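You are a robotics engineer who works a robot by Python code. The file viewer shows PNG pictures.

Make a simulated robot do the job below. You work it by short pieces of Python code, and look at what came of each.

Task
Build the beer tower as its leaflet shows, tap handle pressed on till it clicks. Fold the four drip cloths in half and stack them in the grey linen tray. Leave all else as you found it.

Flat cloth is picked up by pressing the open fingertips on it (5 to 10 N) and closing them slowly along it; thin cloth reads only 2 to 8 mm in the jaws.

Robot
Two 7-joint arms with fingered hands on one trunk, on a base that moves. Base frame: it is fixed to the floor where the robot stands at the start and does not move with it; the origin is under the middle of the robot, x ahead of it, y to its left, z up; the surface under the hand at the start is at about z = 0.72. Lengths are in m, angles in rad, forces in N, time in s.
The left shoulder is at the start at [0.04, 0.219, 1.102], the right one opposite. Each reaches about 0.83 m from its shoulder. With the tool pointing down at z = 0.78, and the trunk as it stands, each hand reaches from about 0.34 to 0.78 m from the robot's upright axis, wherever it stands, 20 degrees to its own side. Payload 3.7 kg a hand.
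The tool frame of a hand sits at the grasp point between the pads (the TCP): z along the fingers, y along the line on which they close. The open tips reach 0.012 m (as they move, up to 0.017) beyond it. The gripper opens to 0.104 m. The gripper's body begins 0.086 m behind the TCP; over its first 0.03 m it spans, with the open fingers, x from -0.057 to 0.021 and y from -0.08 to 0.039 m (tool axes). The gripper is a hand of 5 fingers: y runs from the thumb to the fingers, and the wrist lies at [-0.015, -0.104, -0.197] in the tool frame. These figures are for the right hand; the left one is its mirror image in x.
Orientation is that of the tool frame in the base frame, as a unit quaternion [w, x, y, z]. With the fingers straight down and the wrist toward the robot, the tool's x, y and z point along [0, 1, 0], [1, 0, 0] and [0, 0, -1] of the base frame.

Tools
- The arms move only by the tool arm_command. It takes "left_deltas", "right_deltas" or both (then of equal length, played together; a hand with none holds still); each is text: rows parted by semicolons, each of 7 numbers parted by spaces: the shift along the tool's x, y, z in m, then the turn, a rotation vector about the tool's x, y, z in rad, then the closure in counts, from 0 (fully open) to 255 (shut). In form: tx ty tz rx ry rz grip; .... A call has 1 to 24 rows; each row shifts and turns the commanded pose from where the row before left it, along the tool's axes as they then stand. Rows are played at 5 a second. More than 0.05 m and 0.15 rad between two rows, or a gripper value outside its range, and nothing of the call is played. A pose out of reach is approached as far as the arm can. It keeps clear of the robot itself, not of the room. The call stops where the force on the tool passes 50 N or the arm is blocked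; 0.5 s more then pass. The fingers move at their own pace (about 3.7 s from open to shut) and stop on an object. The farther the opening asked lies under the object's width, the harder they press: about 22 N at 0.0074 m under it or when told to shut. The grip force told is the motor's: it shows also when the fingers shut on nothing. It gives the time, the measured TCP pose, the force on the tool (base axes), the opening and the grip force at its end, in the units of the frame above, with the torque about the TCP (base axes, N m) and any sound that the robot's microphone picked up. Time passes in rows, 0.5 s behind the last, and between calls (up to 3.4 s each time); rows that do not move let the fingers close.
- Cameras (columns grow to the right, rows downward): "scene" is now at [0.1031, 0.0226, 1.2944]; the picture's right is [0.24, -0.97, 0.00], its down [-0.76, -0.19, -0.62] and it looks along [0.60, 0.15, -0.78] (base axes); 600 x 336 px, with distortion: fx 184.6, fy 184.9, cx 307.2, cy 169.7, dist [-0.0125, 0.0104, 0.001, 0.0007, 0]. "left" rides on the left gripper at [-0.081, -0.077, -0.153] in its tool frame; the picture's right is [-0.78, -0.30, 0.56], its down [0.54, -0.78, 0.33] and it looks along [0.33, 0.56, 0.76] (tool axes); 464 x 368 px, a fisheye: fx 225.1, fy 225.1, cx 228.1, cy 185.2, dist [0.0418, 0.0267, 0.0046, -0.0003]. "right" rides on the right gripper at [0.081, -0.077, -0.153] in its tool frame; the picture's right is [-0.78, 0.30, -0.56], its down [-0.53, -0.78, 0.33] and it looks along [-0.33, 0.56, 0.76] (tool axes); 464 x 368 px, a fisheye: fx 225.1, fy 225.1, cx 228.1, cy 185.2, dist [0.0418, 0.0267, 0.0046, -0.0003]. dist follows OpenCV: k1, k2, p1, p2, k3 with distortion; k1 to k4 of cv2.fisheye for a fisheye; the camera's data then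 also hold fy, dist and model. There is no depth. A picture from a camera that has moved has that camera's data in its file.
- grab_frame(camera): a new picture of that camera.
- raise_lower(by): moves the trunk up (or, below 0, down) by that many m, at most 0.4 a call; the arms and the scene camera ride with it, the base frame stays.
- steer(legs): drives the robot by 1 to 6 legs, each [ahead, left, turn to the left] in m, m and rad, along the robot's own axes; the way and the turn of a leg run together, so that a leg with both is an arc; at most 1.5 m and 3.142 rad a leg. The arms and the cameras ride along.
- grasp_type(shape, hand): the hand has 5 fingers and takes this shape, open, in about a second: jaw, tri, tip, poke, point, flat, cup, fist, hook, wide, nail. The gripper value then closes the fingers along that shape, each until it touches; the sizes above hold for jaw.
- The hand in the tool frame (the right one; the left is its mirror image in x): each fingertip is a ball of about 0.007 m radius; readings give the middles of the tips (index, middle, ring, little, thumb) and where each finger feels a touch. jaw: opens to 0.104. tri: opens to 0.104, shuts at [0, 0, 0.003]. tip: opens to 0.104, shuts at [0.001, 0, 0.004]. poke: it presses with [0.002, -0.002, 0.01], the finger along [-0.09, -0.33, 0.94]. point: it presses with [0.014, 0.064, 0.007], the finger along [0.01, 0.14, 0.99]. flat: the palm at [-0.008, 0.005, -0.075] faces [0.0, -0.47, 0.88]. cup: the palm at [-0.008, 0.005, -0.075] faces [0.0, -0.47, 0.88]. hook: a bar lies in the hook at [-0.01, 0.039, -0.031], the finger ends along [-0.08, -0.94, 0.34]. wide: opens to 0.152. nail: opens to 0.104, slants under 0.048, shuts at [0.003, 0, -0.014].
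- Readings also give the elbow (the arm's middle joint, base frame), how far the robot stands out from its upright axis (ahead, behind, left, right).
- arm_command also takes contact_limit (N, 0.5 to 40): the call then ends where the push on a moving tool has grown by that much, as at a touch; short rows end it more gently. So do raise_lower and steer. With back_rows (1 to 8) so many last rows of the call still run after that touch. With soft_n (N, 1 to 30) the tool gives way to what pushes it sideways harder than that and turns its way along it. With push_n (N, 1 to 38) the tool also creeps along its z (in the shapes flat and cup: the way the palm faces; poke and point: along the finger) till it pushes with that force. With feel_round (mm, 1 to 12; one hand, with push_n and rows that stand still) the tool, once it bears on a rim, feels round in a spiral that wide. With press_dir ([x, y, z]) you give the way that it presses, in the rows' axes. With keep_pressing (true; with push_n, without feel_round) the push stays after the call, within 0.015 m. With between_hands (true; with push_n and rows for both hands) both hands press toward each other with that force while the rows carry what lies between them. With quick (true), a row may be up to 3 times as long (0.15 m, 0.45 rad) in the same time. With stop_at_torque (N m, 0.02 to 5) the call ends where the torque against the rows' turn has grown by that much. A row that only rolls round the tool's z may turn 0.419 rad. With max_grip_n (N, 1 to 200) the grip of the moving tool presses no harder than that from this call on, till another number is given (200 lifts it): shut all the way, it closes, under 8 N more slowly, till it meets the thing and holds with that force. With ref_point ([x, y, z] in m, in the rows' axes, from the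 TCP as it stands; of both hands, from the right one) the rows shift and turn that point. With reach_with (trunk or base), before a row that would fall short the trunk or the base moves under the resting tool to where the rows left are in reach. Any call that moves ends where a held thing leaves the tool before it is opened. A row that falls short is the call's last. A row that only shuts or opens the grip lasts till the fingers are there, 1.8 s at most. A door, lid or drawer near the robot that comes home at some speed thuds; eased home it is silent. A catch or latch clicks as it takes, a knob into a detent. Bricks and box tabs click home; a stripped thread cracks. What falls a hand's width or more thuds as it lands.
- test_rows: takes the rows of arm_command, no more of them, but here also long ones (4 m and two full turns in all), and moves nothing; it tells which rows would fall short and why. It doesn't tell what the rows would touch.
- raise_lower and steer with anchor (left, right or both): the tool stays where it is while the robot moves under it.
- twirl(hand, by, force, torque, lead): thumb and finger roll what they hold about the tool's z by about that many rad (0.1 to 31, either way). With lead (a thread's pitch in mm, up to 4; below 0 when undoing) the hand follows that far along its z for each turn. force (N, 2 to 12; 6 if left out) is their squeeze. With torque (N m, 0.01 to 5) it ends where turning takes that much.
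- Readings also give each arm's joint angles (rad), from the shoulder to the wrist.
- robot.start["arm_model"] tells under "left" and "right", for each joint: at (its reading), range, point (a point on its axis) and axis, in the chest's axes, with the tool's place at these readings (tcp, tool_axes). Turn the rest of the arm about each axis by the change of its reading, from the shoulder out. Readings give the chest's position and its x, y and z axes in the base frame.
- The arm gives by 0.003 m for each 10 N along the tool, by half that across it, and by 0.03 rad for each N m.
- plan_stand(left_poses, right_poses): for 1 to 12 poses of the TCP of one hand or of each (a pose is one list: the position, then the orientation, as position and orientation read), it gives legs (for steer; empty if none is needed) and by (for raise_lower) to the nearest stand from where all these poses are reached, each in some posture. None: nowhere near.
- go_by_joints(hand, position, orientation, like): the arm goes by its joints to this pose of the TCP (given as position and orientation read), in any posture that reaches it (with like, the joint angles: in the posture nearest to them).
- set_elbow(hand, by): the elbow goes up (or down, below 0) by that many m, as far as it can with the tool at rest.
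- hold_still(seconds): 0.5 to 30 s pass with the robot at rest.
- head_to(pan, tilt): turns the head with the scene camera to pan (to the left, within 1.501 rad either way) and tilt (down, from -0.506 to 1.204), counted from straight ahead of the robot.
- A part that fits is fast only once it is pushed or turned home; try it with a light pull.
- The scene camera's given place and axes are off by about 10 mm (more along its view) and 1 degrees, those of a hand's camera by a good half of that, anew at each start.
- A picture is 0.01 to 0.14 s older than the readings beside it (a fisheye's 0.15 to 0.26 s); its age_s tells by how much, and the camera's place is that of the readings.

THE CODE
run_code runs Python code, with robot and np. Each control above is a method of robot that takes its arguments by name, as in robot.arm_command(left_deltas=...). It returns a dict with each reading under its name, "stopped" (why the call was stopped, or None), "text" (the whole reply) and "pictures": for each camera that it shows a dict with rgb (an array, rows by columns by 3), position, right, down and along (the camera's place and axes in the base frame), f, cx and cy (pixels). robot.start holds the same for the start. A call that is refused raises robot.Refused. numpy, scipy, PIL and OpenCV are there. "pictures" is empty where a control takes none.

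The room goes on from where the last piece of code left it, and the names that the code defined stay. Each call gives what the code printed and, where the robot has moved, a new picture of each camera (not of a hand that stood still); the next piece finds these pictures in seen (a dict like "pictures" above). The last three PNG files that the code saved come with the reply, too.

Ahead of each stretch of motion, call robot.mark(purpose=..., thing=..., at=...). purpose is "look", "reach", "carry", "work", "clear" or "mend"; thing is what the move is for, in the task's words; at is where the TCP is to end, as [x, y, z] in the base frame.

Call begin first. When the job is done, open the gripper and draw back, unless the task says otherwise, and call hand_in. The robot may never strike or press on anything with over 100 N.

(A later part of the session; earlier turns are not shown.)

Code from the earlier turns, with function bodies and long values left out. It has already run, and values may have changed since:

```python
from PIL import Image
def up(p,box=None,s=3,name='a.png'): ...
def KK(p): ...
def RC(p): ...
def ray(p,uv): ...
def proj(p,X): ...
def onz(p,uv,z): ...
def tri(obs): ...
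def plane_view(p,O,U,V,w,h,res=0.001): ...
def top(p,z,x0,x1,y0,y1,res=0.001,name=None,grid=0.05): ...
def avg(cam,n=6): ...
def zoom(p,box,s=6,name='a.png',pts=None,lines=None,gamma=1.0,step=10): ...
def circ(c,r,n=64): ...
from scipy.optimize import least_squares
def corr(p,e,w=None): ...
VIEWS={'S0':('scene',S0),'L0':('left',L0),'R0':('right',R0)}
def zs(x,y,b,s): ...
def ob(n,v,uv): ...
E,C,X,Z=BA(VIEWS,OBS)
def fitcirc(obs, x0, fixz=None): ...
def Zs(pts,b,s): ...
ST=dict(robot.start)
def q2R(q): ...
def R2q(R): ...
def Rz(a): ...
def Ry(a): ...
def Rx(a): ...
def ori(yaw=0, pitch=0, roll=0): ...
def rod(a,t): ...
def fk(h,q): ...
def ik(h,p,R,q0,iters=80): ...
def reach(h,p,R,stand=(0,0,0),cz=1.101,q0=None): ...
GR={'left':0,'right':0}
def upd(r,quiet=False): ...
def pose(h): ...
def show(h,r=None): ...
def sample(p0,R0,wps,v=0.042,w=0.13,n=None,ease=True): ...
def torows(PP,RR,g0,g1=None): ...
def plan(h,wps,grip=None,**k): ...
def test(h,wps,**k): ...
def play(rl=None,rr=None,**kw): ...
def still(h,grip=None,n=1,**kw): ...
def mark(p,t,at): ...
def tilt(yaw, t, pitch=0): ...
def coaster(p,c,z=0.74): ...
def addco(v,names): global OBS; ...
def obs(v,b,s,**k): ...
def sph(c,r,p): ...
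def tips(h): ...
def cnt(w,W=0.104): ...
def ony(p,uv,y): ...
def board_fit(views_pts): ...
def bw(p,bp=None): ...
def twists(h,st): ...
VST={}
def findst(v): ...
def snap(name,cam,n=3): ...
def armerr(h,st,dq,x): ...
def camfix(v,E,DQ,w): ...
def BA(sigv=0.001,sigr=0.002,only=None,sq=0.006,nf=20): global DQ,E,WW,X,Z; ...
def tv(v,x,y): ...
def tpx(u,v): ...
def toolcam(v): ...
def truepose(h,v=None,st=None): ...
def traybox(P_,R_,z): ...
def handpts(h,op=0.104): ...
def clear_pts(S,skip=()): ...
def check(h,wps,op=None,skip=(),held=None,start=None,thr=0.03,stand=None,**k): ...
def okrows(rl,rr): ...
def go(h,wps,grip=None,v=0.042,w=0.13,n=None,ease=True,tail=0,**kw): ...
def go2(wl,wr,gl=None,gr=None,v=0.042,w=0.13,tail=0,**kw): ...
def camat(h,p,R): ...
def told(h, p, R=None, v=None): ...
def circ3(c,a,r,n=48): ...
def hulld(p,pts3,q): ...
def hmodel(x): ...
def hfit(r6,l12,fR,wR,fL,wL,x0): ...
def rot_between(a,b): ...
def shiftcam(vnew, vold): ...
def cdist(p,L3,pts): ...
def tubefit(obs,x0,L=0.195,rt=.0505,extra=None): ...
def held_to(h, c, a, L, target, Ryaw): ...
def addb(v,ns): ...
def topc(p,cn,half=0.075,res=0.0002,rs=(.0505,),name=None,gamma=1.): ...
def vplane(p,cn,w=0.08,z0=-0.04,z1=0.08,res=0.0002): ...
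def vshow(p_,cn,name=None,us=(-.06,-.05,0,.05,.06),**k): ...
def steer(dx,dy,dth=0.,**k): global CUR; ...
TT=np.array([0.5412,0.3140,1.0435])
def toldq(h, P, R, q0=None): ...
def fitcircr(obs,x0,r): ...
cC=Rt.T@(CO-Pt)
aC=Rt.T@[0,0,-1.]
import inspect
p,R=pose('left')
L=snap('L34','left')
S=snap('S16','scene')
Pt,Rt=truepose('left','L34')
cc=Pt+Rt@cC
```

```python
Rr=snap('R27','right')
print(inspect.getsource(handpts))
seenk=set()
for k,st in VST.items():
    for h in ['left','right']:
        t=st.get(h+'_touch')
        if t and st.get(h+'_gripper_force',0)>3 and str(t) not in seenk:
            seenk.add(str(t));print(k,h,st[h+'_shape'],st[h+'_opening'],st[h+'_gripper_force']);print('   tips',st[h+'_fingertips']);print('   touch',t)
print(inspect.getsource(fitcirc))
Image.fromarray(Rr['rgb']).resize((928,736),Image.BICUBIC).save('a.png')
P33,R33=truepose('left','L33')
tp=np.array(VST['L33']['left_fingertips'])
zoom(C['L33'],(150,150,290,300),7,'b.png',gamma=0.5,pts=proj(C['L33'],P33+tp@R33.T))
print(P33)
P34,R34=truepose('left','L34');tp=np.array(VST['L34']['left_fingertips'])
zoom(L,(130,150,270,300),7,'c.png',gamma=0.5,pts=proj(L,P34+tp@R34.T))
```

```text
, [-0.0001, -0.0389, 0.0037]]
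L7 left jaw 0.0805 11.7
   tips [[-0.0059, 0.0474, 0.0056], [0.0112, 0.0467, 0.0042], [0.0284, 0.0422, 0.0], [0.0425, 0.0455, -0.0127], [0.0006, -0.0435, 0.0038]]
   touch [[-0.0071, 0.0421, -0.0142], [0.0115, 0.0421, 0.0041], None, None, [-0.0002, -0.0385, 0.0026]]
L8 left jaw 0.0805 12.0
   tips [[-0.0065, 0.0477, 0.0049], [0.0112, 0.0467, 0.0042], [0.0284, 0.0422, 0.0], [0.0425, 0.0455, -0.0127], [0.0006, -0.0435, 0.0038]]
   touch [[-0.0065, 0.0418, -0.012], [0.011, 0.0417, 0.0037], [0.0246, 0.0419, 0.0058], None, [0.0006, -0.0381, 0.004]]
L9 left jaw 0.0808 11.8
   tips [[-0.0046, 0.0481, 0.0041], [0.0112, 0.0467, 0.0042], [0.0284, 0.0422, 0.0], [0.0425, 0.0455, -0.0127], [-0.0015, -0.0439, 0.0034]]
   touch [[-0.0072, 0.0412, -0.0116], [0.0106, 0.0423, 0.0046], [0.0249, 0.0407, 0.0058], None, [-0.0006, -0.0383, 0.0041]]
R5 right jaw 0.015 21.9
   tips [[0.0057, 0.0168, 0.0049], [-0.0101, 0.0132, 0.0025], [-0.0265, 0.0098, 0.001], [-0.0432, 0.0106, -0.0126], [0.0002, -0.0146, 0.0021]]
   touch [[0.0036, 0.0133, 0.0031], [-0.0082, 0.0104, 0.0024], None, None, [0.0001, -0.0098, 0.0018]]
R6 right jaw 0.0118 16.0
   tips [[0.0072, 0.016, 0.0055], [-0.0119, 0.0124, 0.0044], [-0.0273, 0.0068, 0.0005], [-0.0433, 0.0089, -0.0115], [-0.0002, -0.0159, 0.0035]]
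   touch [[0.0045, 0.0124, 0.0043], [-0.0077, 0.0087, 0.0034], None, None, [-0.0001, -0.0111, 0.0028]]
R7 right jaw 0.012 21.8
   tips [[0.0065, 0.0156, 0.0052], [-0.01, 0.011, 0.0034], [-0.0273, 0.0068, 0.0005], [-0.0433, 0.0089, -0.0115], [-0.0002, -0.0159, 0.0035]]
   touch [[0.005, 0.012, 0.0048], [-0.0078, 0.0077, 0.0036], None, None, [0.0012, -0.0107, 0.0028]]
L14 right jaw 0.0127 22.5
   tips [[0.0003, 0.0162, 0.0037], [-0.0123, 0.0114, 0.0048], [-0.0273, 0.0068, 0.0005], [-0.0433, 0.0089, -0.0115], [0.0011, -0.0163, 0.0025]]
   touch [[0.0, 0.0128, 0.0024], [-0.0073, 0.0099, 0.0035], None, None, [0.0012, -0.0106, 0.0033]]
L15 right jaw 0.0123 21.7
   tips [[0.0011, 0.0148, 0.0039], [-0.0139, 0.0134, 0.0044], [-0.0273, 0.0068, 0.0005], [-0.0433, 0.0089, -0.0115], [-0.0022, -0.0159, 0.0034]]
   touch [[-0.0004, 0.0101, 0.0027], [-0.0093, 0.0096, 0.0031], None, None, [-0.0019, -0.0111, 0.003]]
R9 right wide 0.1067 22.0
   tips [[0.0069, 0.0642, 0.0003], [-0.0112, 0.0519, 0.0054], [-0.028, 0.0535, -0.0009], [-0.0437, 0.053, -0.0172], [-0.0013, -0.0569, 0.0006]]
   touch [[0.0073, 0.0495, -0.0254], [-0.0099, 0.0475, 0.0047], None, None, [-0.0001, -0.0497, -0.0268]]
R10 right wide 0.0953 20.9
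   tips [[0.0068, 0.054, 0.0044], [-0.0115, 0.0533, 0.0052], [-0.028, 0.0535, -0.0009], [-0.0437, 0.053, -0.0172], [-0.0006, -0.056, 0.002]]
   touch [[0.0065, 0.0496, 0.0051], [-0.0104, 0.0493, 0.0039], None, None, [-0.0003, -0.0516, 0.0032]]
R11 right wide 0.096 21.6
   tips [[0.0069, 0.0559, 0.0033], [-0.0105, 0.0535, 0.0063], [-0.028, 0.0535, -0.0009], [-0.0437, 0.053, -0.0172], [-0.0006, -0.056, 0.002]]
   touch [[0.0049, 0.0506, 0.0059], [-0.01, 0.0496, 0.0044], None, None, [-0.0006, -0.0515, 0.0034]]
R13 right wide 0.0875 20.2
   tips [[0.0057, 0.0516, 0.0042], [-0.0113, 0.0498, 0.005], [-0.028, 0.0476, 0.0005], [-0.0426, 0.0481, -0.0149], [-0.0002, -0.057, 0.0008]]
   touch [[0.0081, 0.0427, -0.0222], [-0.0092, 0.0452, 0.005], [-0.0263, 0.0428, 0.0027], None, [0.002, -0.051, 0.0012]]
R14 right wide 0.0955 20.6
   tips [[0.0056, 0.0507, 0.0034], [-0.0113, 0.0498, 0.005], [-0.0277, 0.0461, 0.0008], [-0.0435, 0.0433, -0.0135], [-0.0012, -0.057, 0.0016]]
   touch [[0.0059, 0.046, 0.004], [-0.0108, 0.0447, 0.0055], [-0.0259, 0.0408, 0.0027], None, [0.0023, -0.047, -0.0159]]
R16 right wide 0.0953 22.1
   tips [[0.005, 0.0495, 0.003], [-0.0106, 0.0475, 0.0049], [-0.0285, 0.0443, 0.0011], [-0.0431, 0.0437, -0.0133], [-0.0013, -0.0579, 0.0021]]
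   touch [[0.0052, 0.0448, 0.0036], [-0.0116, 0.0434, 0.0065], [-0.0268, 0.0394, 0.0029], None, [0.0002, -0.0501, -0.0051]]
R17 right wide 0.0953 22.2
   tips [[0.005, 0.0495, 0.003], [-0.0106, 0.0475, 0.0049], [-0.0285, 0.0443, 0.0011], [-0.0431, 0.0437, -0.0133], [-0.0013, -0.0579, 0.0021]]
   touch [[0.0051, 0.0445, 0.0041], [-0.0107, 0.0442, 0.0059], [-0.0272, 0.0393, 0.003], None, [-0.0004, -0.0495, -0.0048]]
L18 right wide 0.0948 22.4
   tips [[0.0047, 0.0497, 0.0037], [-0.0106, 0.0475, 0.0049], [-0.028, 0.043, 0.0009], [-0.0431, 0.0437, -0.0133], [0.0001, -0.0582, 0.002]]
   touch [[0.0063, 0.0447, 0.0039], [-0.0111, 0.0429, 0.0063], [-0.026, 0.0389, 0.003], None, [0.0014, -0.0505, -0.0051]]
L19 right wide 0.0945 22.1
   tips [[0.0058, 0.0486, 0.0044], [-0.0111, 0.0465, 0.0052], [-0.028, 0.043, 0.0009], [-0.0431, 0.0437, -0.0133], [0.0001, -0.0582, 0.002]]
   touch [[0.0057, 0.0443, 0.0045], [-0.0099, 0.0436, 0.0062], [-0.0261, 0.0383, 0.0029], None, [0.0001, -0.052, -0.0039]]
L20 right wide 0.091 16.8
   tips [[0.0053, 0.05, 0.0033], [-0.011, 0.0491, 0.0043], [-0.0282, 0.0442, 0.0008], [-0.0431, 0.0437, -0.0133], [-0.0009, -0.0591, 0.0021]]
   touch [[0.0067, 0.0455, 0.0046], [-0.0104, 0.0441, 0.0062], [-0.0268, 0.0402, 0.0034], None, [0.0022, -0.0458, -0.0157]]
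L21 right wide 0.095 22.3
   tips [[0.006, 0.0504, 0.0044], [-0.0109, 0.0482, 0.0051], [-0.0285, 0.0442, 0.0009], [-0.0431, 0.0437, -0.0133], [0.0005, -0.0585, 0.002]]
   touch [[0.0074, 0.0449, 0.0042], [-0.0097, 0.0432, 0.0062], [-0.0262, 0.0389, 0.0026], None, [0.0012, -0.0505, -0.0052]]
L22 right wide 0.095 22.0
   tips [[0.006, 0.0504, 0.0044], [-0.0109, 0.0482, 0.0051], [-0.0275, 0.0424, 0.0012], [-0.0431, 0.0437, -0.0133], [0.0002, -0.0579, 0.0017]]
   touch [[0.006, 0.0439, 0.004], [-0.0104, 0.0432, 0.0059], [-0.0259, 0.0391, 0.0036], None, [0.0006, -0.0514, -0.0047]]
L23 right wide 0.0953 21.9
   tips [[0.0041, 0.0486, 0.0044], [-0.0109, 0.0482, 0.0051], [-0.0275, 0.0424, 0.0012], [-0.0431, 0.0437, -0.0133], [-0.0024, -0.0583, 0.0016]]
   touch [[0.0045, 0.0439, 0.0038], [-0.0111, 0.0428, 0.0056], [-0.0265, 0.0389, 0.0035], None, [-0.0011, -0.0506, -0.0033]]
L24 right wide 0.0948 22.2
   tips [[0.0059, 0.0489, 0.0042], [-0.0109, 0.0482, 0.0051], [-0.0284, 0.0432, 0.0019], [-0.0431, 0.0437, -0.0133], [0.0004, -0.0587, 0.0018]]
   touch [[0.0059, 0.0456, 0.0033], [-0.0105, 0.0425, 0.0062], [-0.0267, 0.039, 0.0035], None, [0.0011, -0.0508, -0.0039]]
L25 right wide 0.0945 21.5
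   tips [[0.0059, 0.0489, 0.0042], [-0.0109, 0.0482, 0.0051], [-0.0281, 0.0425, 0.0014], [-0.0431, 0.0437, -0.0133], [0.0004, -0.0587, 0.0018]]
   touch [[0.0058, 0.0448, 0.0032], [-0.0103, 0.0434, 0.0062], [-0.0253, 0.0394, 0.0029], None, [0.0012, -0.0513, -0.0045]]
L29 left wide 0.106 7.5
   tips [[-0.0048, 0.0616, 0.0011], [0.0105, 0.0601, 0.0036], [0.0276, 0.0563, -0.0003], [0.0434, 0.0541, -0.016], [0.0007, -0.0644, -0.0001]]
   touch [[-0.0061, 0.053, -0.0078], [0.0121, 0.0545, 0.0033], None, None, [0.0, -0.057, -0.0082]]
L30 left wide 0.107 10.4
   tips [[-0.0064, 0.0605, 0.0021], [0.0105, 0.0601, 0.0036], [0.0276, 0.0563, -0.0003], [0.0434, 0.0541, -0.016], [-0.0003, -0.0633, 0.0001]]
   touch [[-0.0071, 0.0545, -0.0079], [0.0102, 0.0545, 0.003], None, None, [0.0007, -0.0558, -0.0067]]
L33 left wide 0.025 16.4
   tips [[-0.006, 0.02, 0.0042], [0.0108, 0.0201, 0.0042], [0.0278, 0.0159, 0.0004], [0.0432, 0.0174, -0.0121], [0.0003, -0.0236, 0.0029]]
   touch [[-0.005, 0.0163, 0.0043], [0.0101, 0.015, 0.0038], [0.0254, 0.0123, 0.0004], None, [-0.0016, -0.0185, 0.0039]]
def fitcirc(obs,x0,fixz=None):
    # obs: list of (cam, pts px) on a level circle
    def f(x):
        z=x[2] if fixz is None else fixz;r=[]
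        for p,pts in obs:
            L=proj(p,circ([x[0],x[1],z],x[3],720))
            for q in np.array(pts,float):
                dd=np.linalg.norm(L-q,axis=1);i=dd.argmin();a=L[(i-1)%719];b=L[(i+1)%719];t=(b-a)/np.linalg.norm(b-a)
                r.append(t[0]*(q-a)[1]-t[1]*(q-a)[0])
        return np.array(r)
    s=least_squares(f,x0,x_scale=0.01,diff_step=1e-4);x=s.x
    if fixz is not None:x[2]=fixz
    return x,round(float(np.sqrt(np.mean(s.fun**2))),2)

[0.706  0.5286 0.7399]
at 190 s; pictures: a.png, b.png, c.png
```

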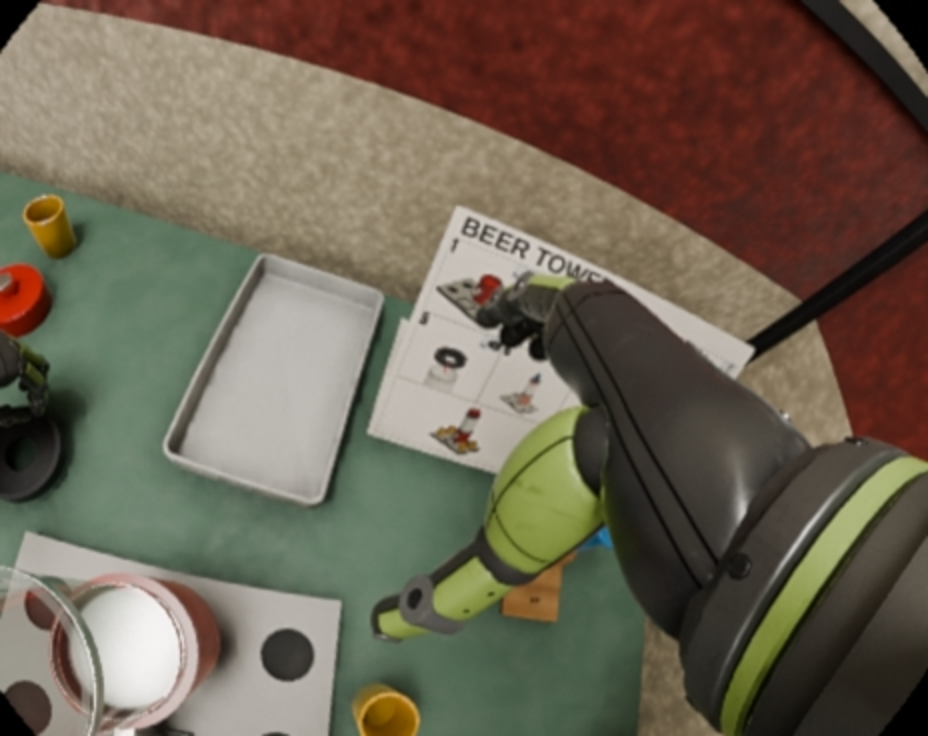

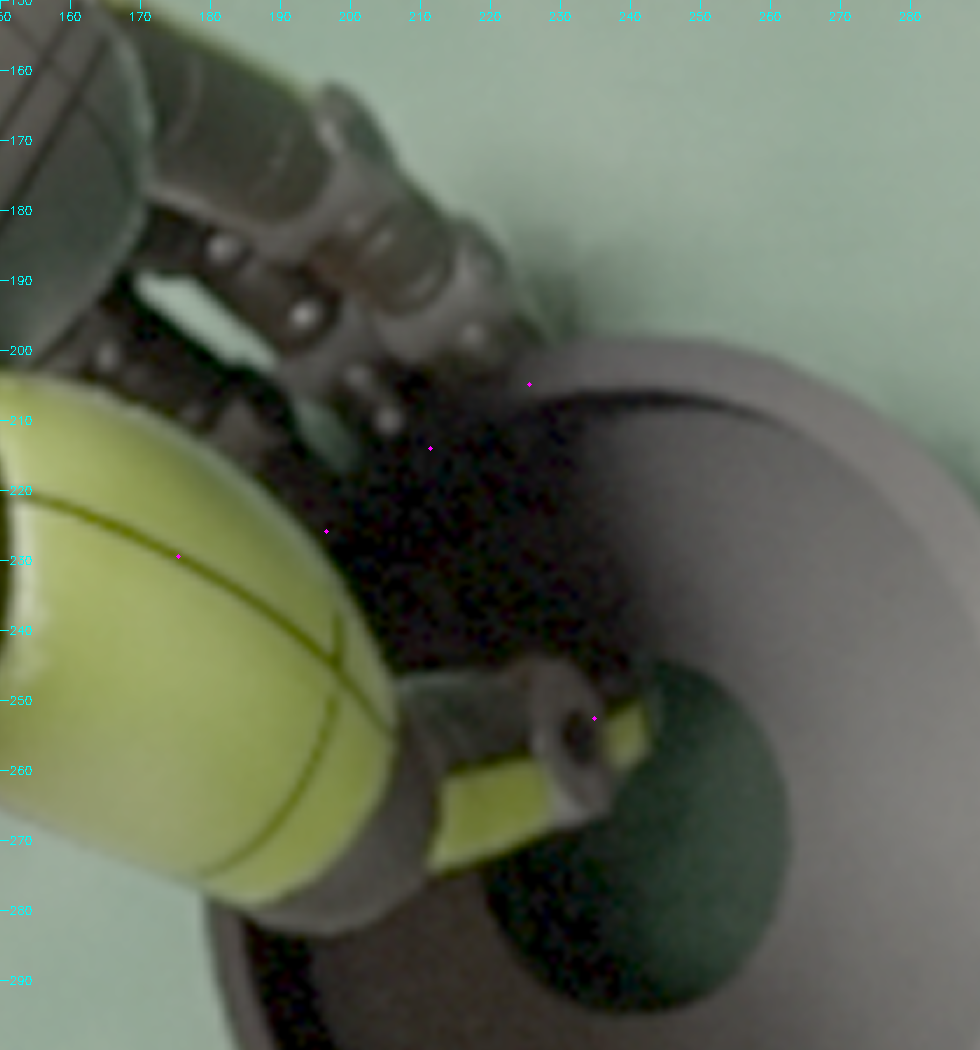

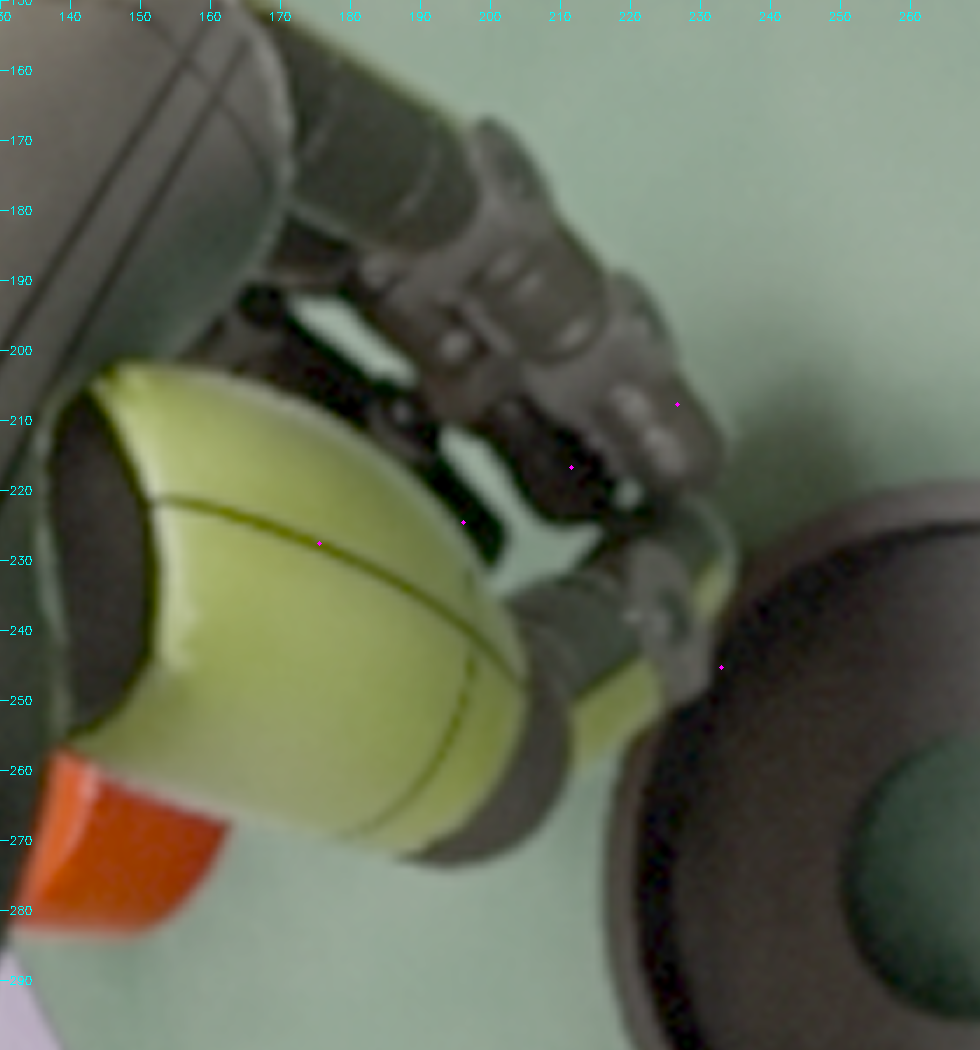

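```python
outer=zs([(490,129),(620,155),(720,225),(800,330),(850,450),(862,540),(845,650),(790,780),(700,880),(600,930),(480,942),(350,915),(250,850),(170,740),(125,620),(114,520),(130,410),(300,185),(400,140)],(200,200),7)
inner=zs([(490,171),(570,183),(400,182),(320,220),(260,275),(147,520),(160,640),(210,760),(300,850),(400,890),(490,898),(580,885)],(200,200),7)
hole=zs([(490,382),(560,410),(605,470),(617,530),(600,600),(550,655),(480,670),(410,645),(365,590),(351,520),(375,440),(420,398)],(200,200),7)
outer33=zs([(320,240),(420,258),(510,320),(580,420),(620,540),(626,620),(605,740),(550,850),(460,930),(370,962),(290,968),(180,938),(90,860),(30,770)],(180,150),5)
hole33=zs([(345,480),(390,520),(412,580),(413,620),(395,675),(350,715),(300,724),(245,705),(207,660)],(180,150),5)
print(fitcirc([(L,outer)],[.672,.539,.7458,.0555],fixz=.7458),fitcirc([(C['L33'],outer33)],[.672,.539,.7458,.0555],fixz=.7458))
print(fitcirc([(L,inner)],[.672,.539,.7458,.048],fixz=.7458))
for z in [.728,.732,.736,.740]:
    print(z,fitcirc([(L,hole)],[.672,.539,z,.02],fixz=z),fitcirc([(C['L33'],hole33)],[.672,.539,z,.02],fixz=z))
tp=np.array([0.0003,-0.0236,0.0029])
for ph in [0,10,20,30]:
    for l in (.02,.028):print(ph,l,proj(C['L33'],P33+R33@(tp-l*np.array([0,np.sin(np.radians(ph)),np.cos(np.radians(ph))]))).round(1))
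zoom(Rr,(0,190,50,260),14,'a.png',gamma=.5)
zoom(L,(240,245,300,305),16,'b.png',gamma=.5)
zoom(Rr,(200,160,250,210),16,'c.png',gamma=.8)
```

```text
Traceback (most recent call last):
  File "code94", line 1, in <module>
    outer=zs([(490,129),(620,155),(720,225),(800,330),(850,450),(862,540),(845,650),(790,780),(700,880),(600,930),(480,942),(350,915),(250,850),(170,740),(125,620),(114,520),(130,410),(300,185),(400,140)],(200,200),7)
TypeError: zs() missing 1 required positional argument: 's'
at 190 s; pictures: none, as the robot has not moved
```

```python
def zp(pts,o,s): return np.array(pts,float)/s+np.array(o)
outer=zp([(490,129),(620,155),(720,225),(800,330),(850,450),(862,540),(845,650),(790,780),(700,880),(600,930),(480,942),(350,915),(250,850),(170,740),(125,620),(114,520),(130,410),(300,185),(400,140)],(200,200),7)
inner=zp([(490,171),(570,183),(400,182),(320,220),(260,275),(147,520),(160,640),(210,760),(300,850),(400,890),(490,898),(580,885)],(200,200),7)
hole=zp([(490,382),(560,410),(605,470),(617,530),(600,600),(550,655),(480,670),(410,645),(365,590),(351,520),(375,440),(420,398)],(200,200),7)
outer33=zp([(320,240),(420,258),(510,320),(580,420),(620,540),(626,620),(605,740),(550,850),(460,930),(370,962),(290,968),(180,938),(90,860),(30,770)],(180,150),5)
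hole33=zp([(345,480),(390,520),(412,580),(413,620),(395,675),(350,715),(300,724),(245,705),(207,660)],(180,150),5)
print(fitcirc([(L,outer)],[.672,.539,.7458,.0555],fixz=.7458),fitcirc([(C['L33'],outer33)],[.672,.539,.7458,.0555],fixz=.7458))
print(fitcirc([(L,inner)],[.672,.539,.7458,.048],fixz=.7458))
for z in [.728,.732,.736,.740]:
    print(z,fitcirc([(L,hole)],[.672,.539,z,.02],fixz=z),fitcirc([(C['L33'],hole33)],[.672,.539,z,.02],fixz=z))
tp=np.array([0.0003,-0.0236,0.0029])
for ph in [0,10,20,30]:
    for l in (.02,.028):print(ph,l,proj(C['L33'],P33+R33@(tp-l*np.array([0,np.sin(np.radians(ph)),np.cos(np.radians(ph))]))).round(1))
zoom(Rr,(0,190,50,260),14,'a.png',gamma=.5)
zoom(L,(240,245,300,305),16,'b.png',gamma=.5)
zoom(Rr,(200,160,250,210),16,'c.png',gamma=.8)
```

```text
(array([0.6714, 0.5525, 0.7458, 0.0582]), 0.49) (array([0.673 , 0.5466, 0.7458, 0.056 ]), 0.53)
(array([0.6711, 0.5524, 0.7458, 0.0522]), 0.47)
0.728 (array([0.6741, 0.554 , 0.728 , 0.0221]), 0.21) (array([0.6759, 0.5493, 0.728 , 0.0212]), 0.26)
0.732 (array([0.6728, 0.5528, 0.732 , 0.0217]), 0.21) (array([0.6741, 0.5477, 0.732 , 0.0207]), 0.26)
0.736 (array([0.6715, 0.5515, 0.736 , 0.0213]), 0.21) (array([0.6723, 0.5462, 0.736 , 0.0201]), 0.26)
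0.74 (array([0.6702, 0.5503, 0.74  , 0.0209]), 0.21) (array([0.6705, 0.5446, 0.74  , 0.0196]), 0.26)
0 0.02 [[220.3 250.2]]
0 0.028 [[213.6 249.1]]
10 0.02 [[221.9 254.5]]
10 0.028 [[215.9 255.3]]
20 0.02 [[224.  258.8]]
20 0.028 [[219.  261.6]]
30 0.02 [[226.4 262.8]]
30 0.028 [[222.5 267.6]]
at 190 s; pictures: a.png, b.png, c.png
```

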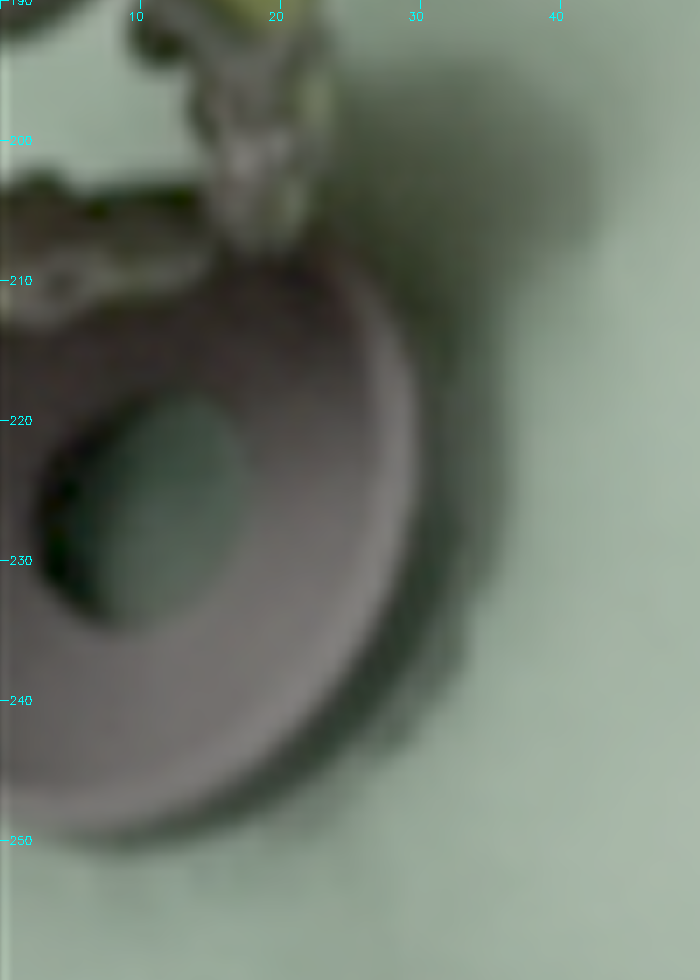

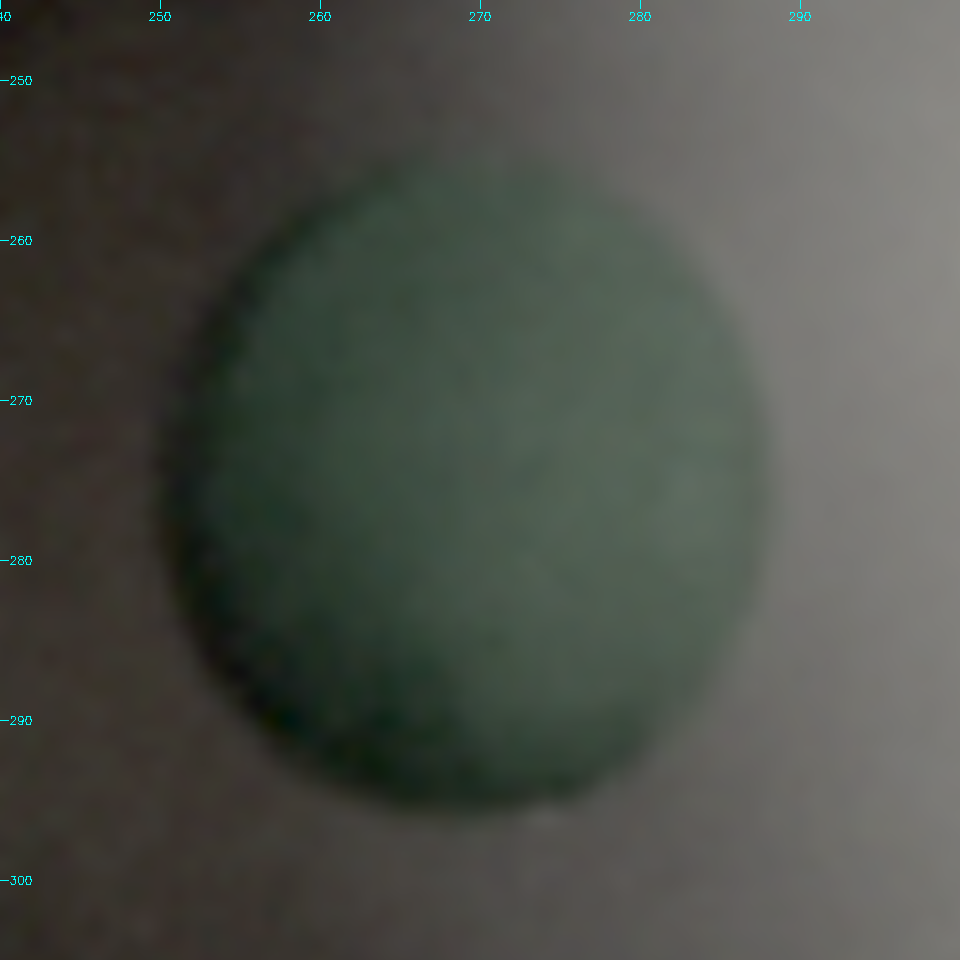

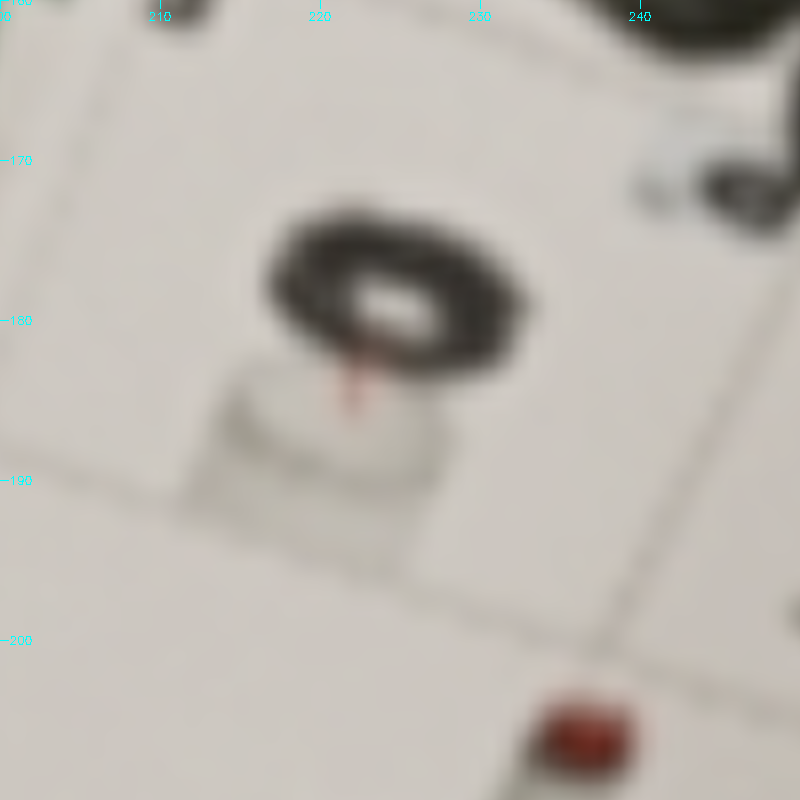

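```python
print(VIEWS['L34'][1]['position'],VIEWS['L33'][1]['position'],VST['L34']['left_position'],VST['L33']['left_position'])
r=robot.grab_frame(camera='left');print(r.keys());print(r['text'][:1500])
```

```text
[0.6009 0.4822 0.954 ] [0.6011 0.4824 0.8923] [0.7057, 0.523, 0.8021] [0.7057, 0.5231, 0.7405]
dict_keys(['stopped', 'text', 'taken', 'pictures'])
taken
at 190 s; pictures: none, as the robot has not moved
```

```python
L=snap('L35','left',6);S=snap('S17','scene',6)
print(np.abs(L['rgb'].astype(float)-C['L34']['rgb']).mean(), VIEWS['L35'][1].get('age_s'))
topc(L,[0.672,0.549,0.7458],rs=(.0555,.02),name='a.png',gamma=.6)
topc(S,[0.672,0.549,0.7458],rs=(.0555,.02),name='b.png',gamma=.6)
topc(Rr,[0.672,0.549,0.7458],rs=(.0555,.02),name='c.png',gamma=.6)
def fit3(obs,x0,r):
    f=lambda x:np.concatenate([cdist(p,circ3(x[:3],np.array([x[3],x[4],1]),r,200),pts) for p,pts in obs])
    s=least_squares(f,x0,x_scale=[.001]*3+[.02]*2);return s.x,round(float(np.sqrt(np.mean(s.fun**2))),2)
print(fit3([(L,outer)],[.672,.549,.7458,0,0],.0555),fit3([(C['L33'],outer33)],[.672,.549,.7458,0,0],.0555))
print(fitcircr([(L,outer)],[.672,.549,.7458],.0555))
```

```text
2.657477901674163 0.217
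(array([ 0.6676,  0.5494,  0.7569, -0.0098,  0.0426]), 0.3) (array([ 0.672 ,  0.546 ,  0.7483, -0.0137,  0.0307]), 0.35)
(array([0.6681, 0.5493, 0.7557]), 0.49)
at 190 s; pictures: a.png, b.png, c.png
```

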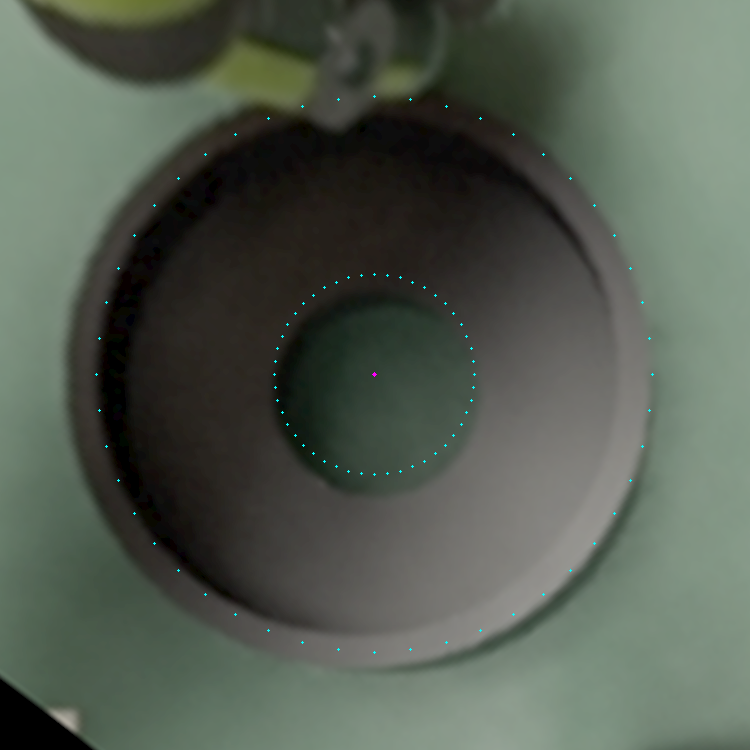

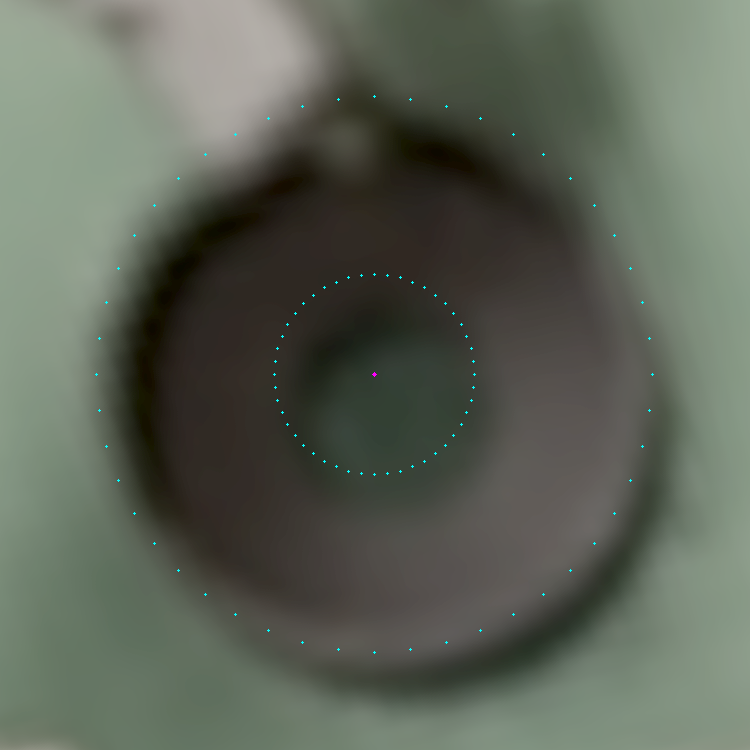

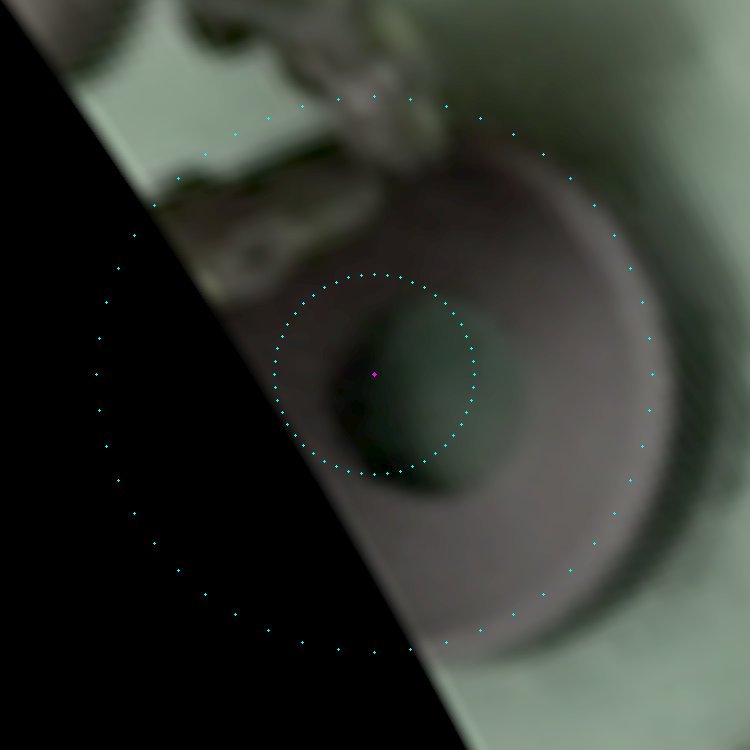

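```python
print({k:np.round(v,4) for k,v in X.items() if k.startswith('B_2')})
pts=np.array([v for k,v in X.items() if k.startswith('B_2')])
zoom(L,(340,180,464,368),6,'a.png',pts=proj(L,pts),lines=[circ(X['B_2_c_fl'],.0275)])
zoom(C['L33'],(340,180,464,368),6,'b.png',pts=proj(C['L33'],pts),lines=[circ(X['B_2_c_fl'],.0275)])
zoom(S,(240,150,390,310),6,'c.png',pts=proj(S,pts),lines=[circ(X['B_2_c_fl'],.0275)])
```

```text
{'B_2_c_fl': array([0.5327, 0.4428, 0.7404]), 'B_2_c_fr': array([0.5561, 0.1846, 0.74  ]), 'B_2_c_nr': array([0.4464, 0.1751, 0.7396]), 'B_2_c_nl': array([0.4233, 0.4327, 0.7406]), 'B_2_fl': array([0.5928, 0.4984, 0.7403]), 'B_2_fr': array([0.6259, 0.1396, 0.7403]), 'B_2_nr': array([0.3874, 0.1178, 0.7402]), 'B_2_nl': array([0.3541, 0.4767, 0.7406])}
at 190 s; pictures: a.png, b.png, c.png
```

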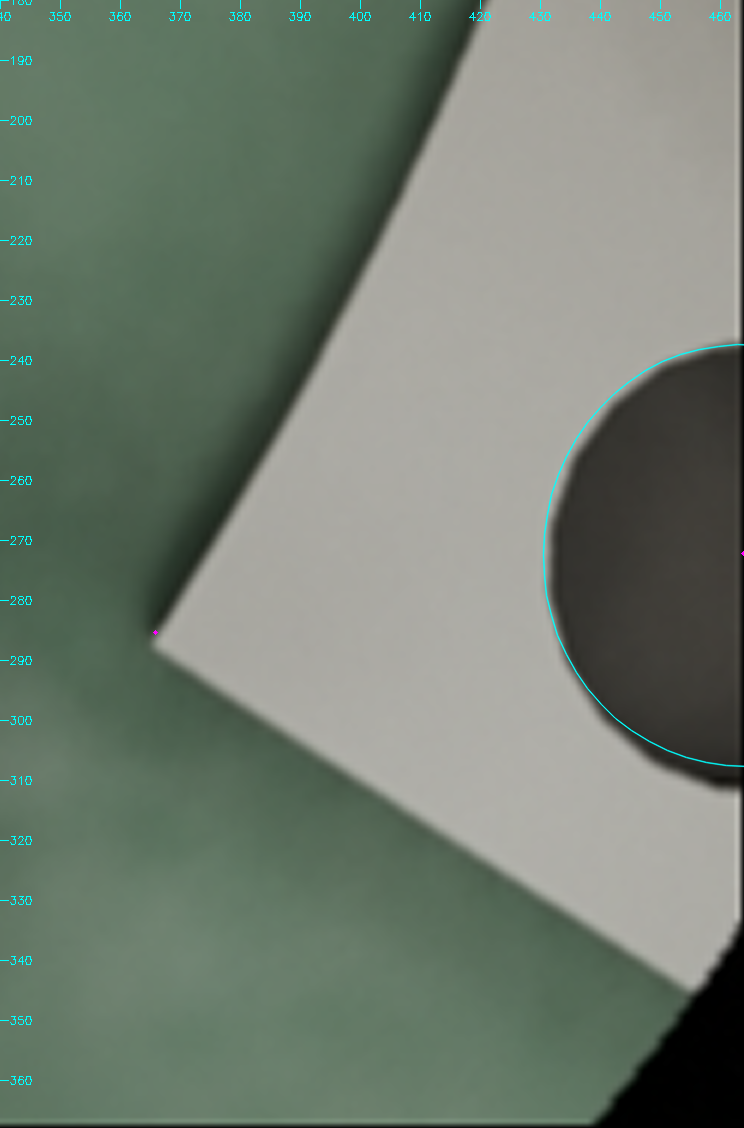

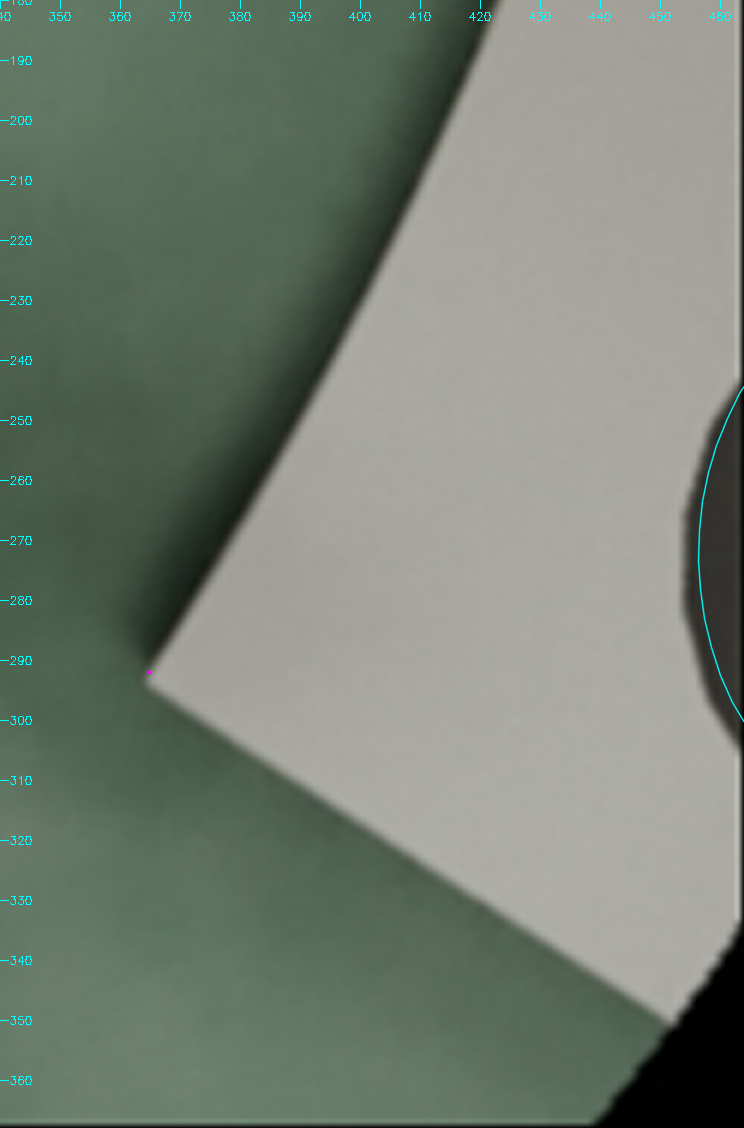

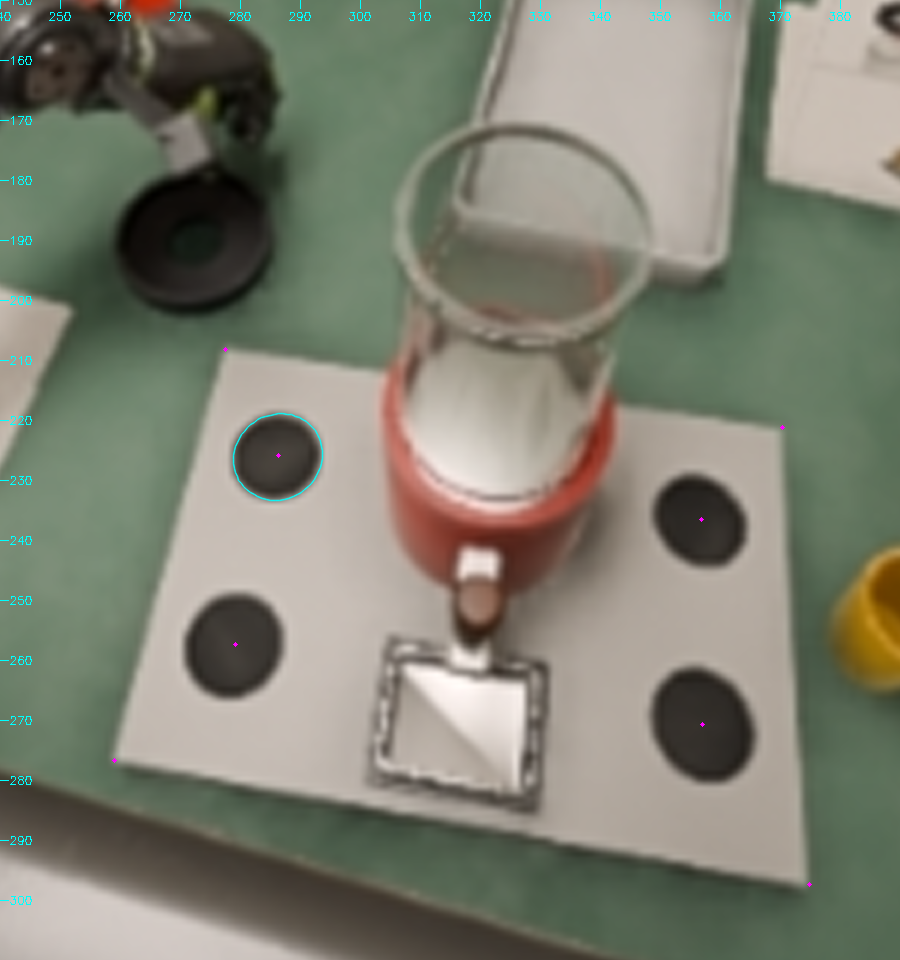

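```python
r=robot.hold_still(seconds=0.5);upd(r);show('left',r);print(ST['left_fingertips'])
L=snap('L36','left',4)
print(np.abs(L['rgb'].astype(float)-C['L35']['rgb']).mean(),VIEWS['L36'][1]['position'])
print(fitcirc([(L,outer)],[.672,.539,.7458,.0555],fixz=.7458),fitcircr([(L,outer)],[.672,.549,.7458],.0555))
print(fitcirc([(L,inner)],[.672,.539,.7458,.048],fixz=.7458))
for z in [.732,.736,.740]:print(z,fitcirc([(L,hole)],[.672,.539,z,.02],fixz=z))
```

```text
left p [0.7056 0.5229 0.8021] F [0.1, -0.2, 0.0] T [0.02, 0.01, 0.0] open 0.0185 gf 0.0 elbow [0.351, 0.7079, 0.9769] q [0.354, 0.707, -0.508, 1.74, 0.745, -1.047, 0.063] t 190.7
    left_mean force: [0.03, -0.15, -0.06]
    right_mean force: [1.39, -0.09, -1.32]
[[-0.0061, 0.0168, 0.004], [0.0112, 0.0172, 0.0034], [0.0275, 0.0174, 0.0003], [0.0427, 0.019, -0.012], [-0.0003, -0.0186, 0.0033]]
5.137704585207397 [0.6011 0.4821 0.9541]
(array([0.6713, 0.5524, 0.7458, 0.0582]), 0.49) (array([0.668 , 0.5492, 0.7556]), 0.49)
(array([0.6709, 0.5522, 0.7458, 0.0522]), 0.48)
0.732 (array([0.6726, 0.5526, 0.732 , 0.0217]), 0.21)
0.736 (array([0.6713, 0.5514, 0.736 , 0.0213]), 0.21)
0.74 (array([0.67  , 0.5502, 0.74  , 0.0209]), 0.21)
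at 191 s; pictures: scene
```

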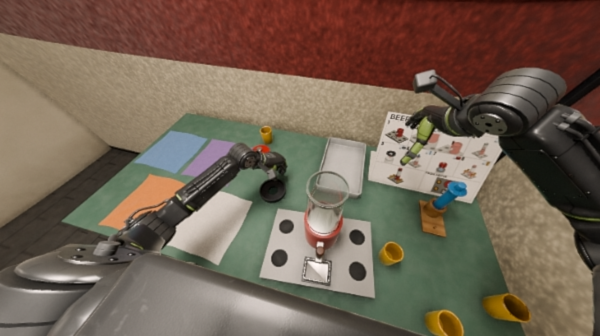

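```python
topc(L,[0.672,0.5465,0.7458],rs=(.0555,.02),name='a.png',gamma=.6)
zoom(L,(200,200,345,350),7,'b.png',gamma=0.6)
P36,R36=truepose('left','L36');tp=np.array(ST['left_fingertips'])
zoom(L,(150,150,290,300),7,'c.png',gamma=0.5,pts=proj(L,P36+tp@R36.T))
```

```text
at 191 s; pictures: a.png, b.png, c.png
```

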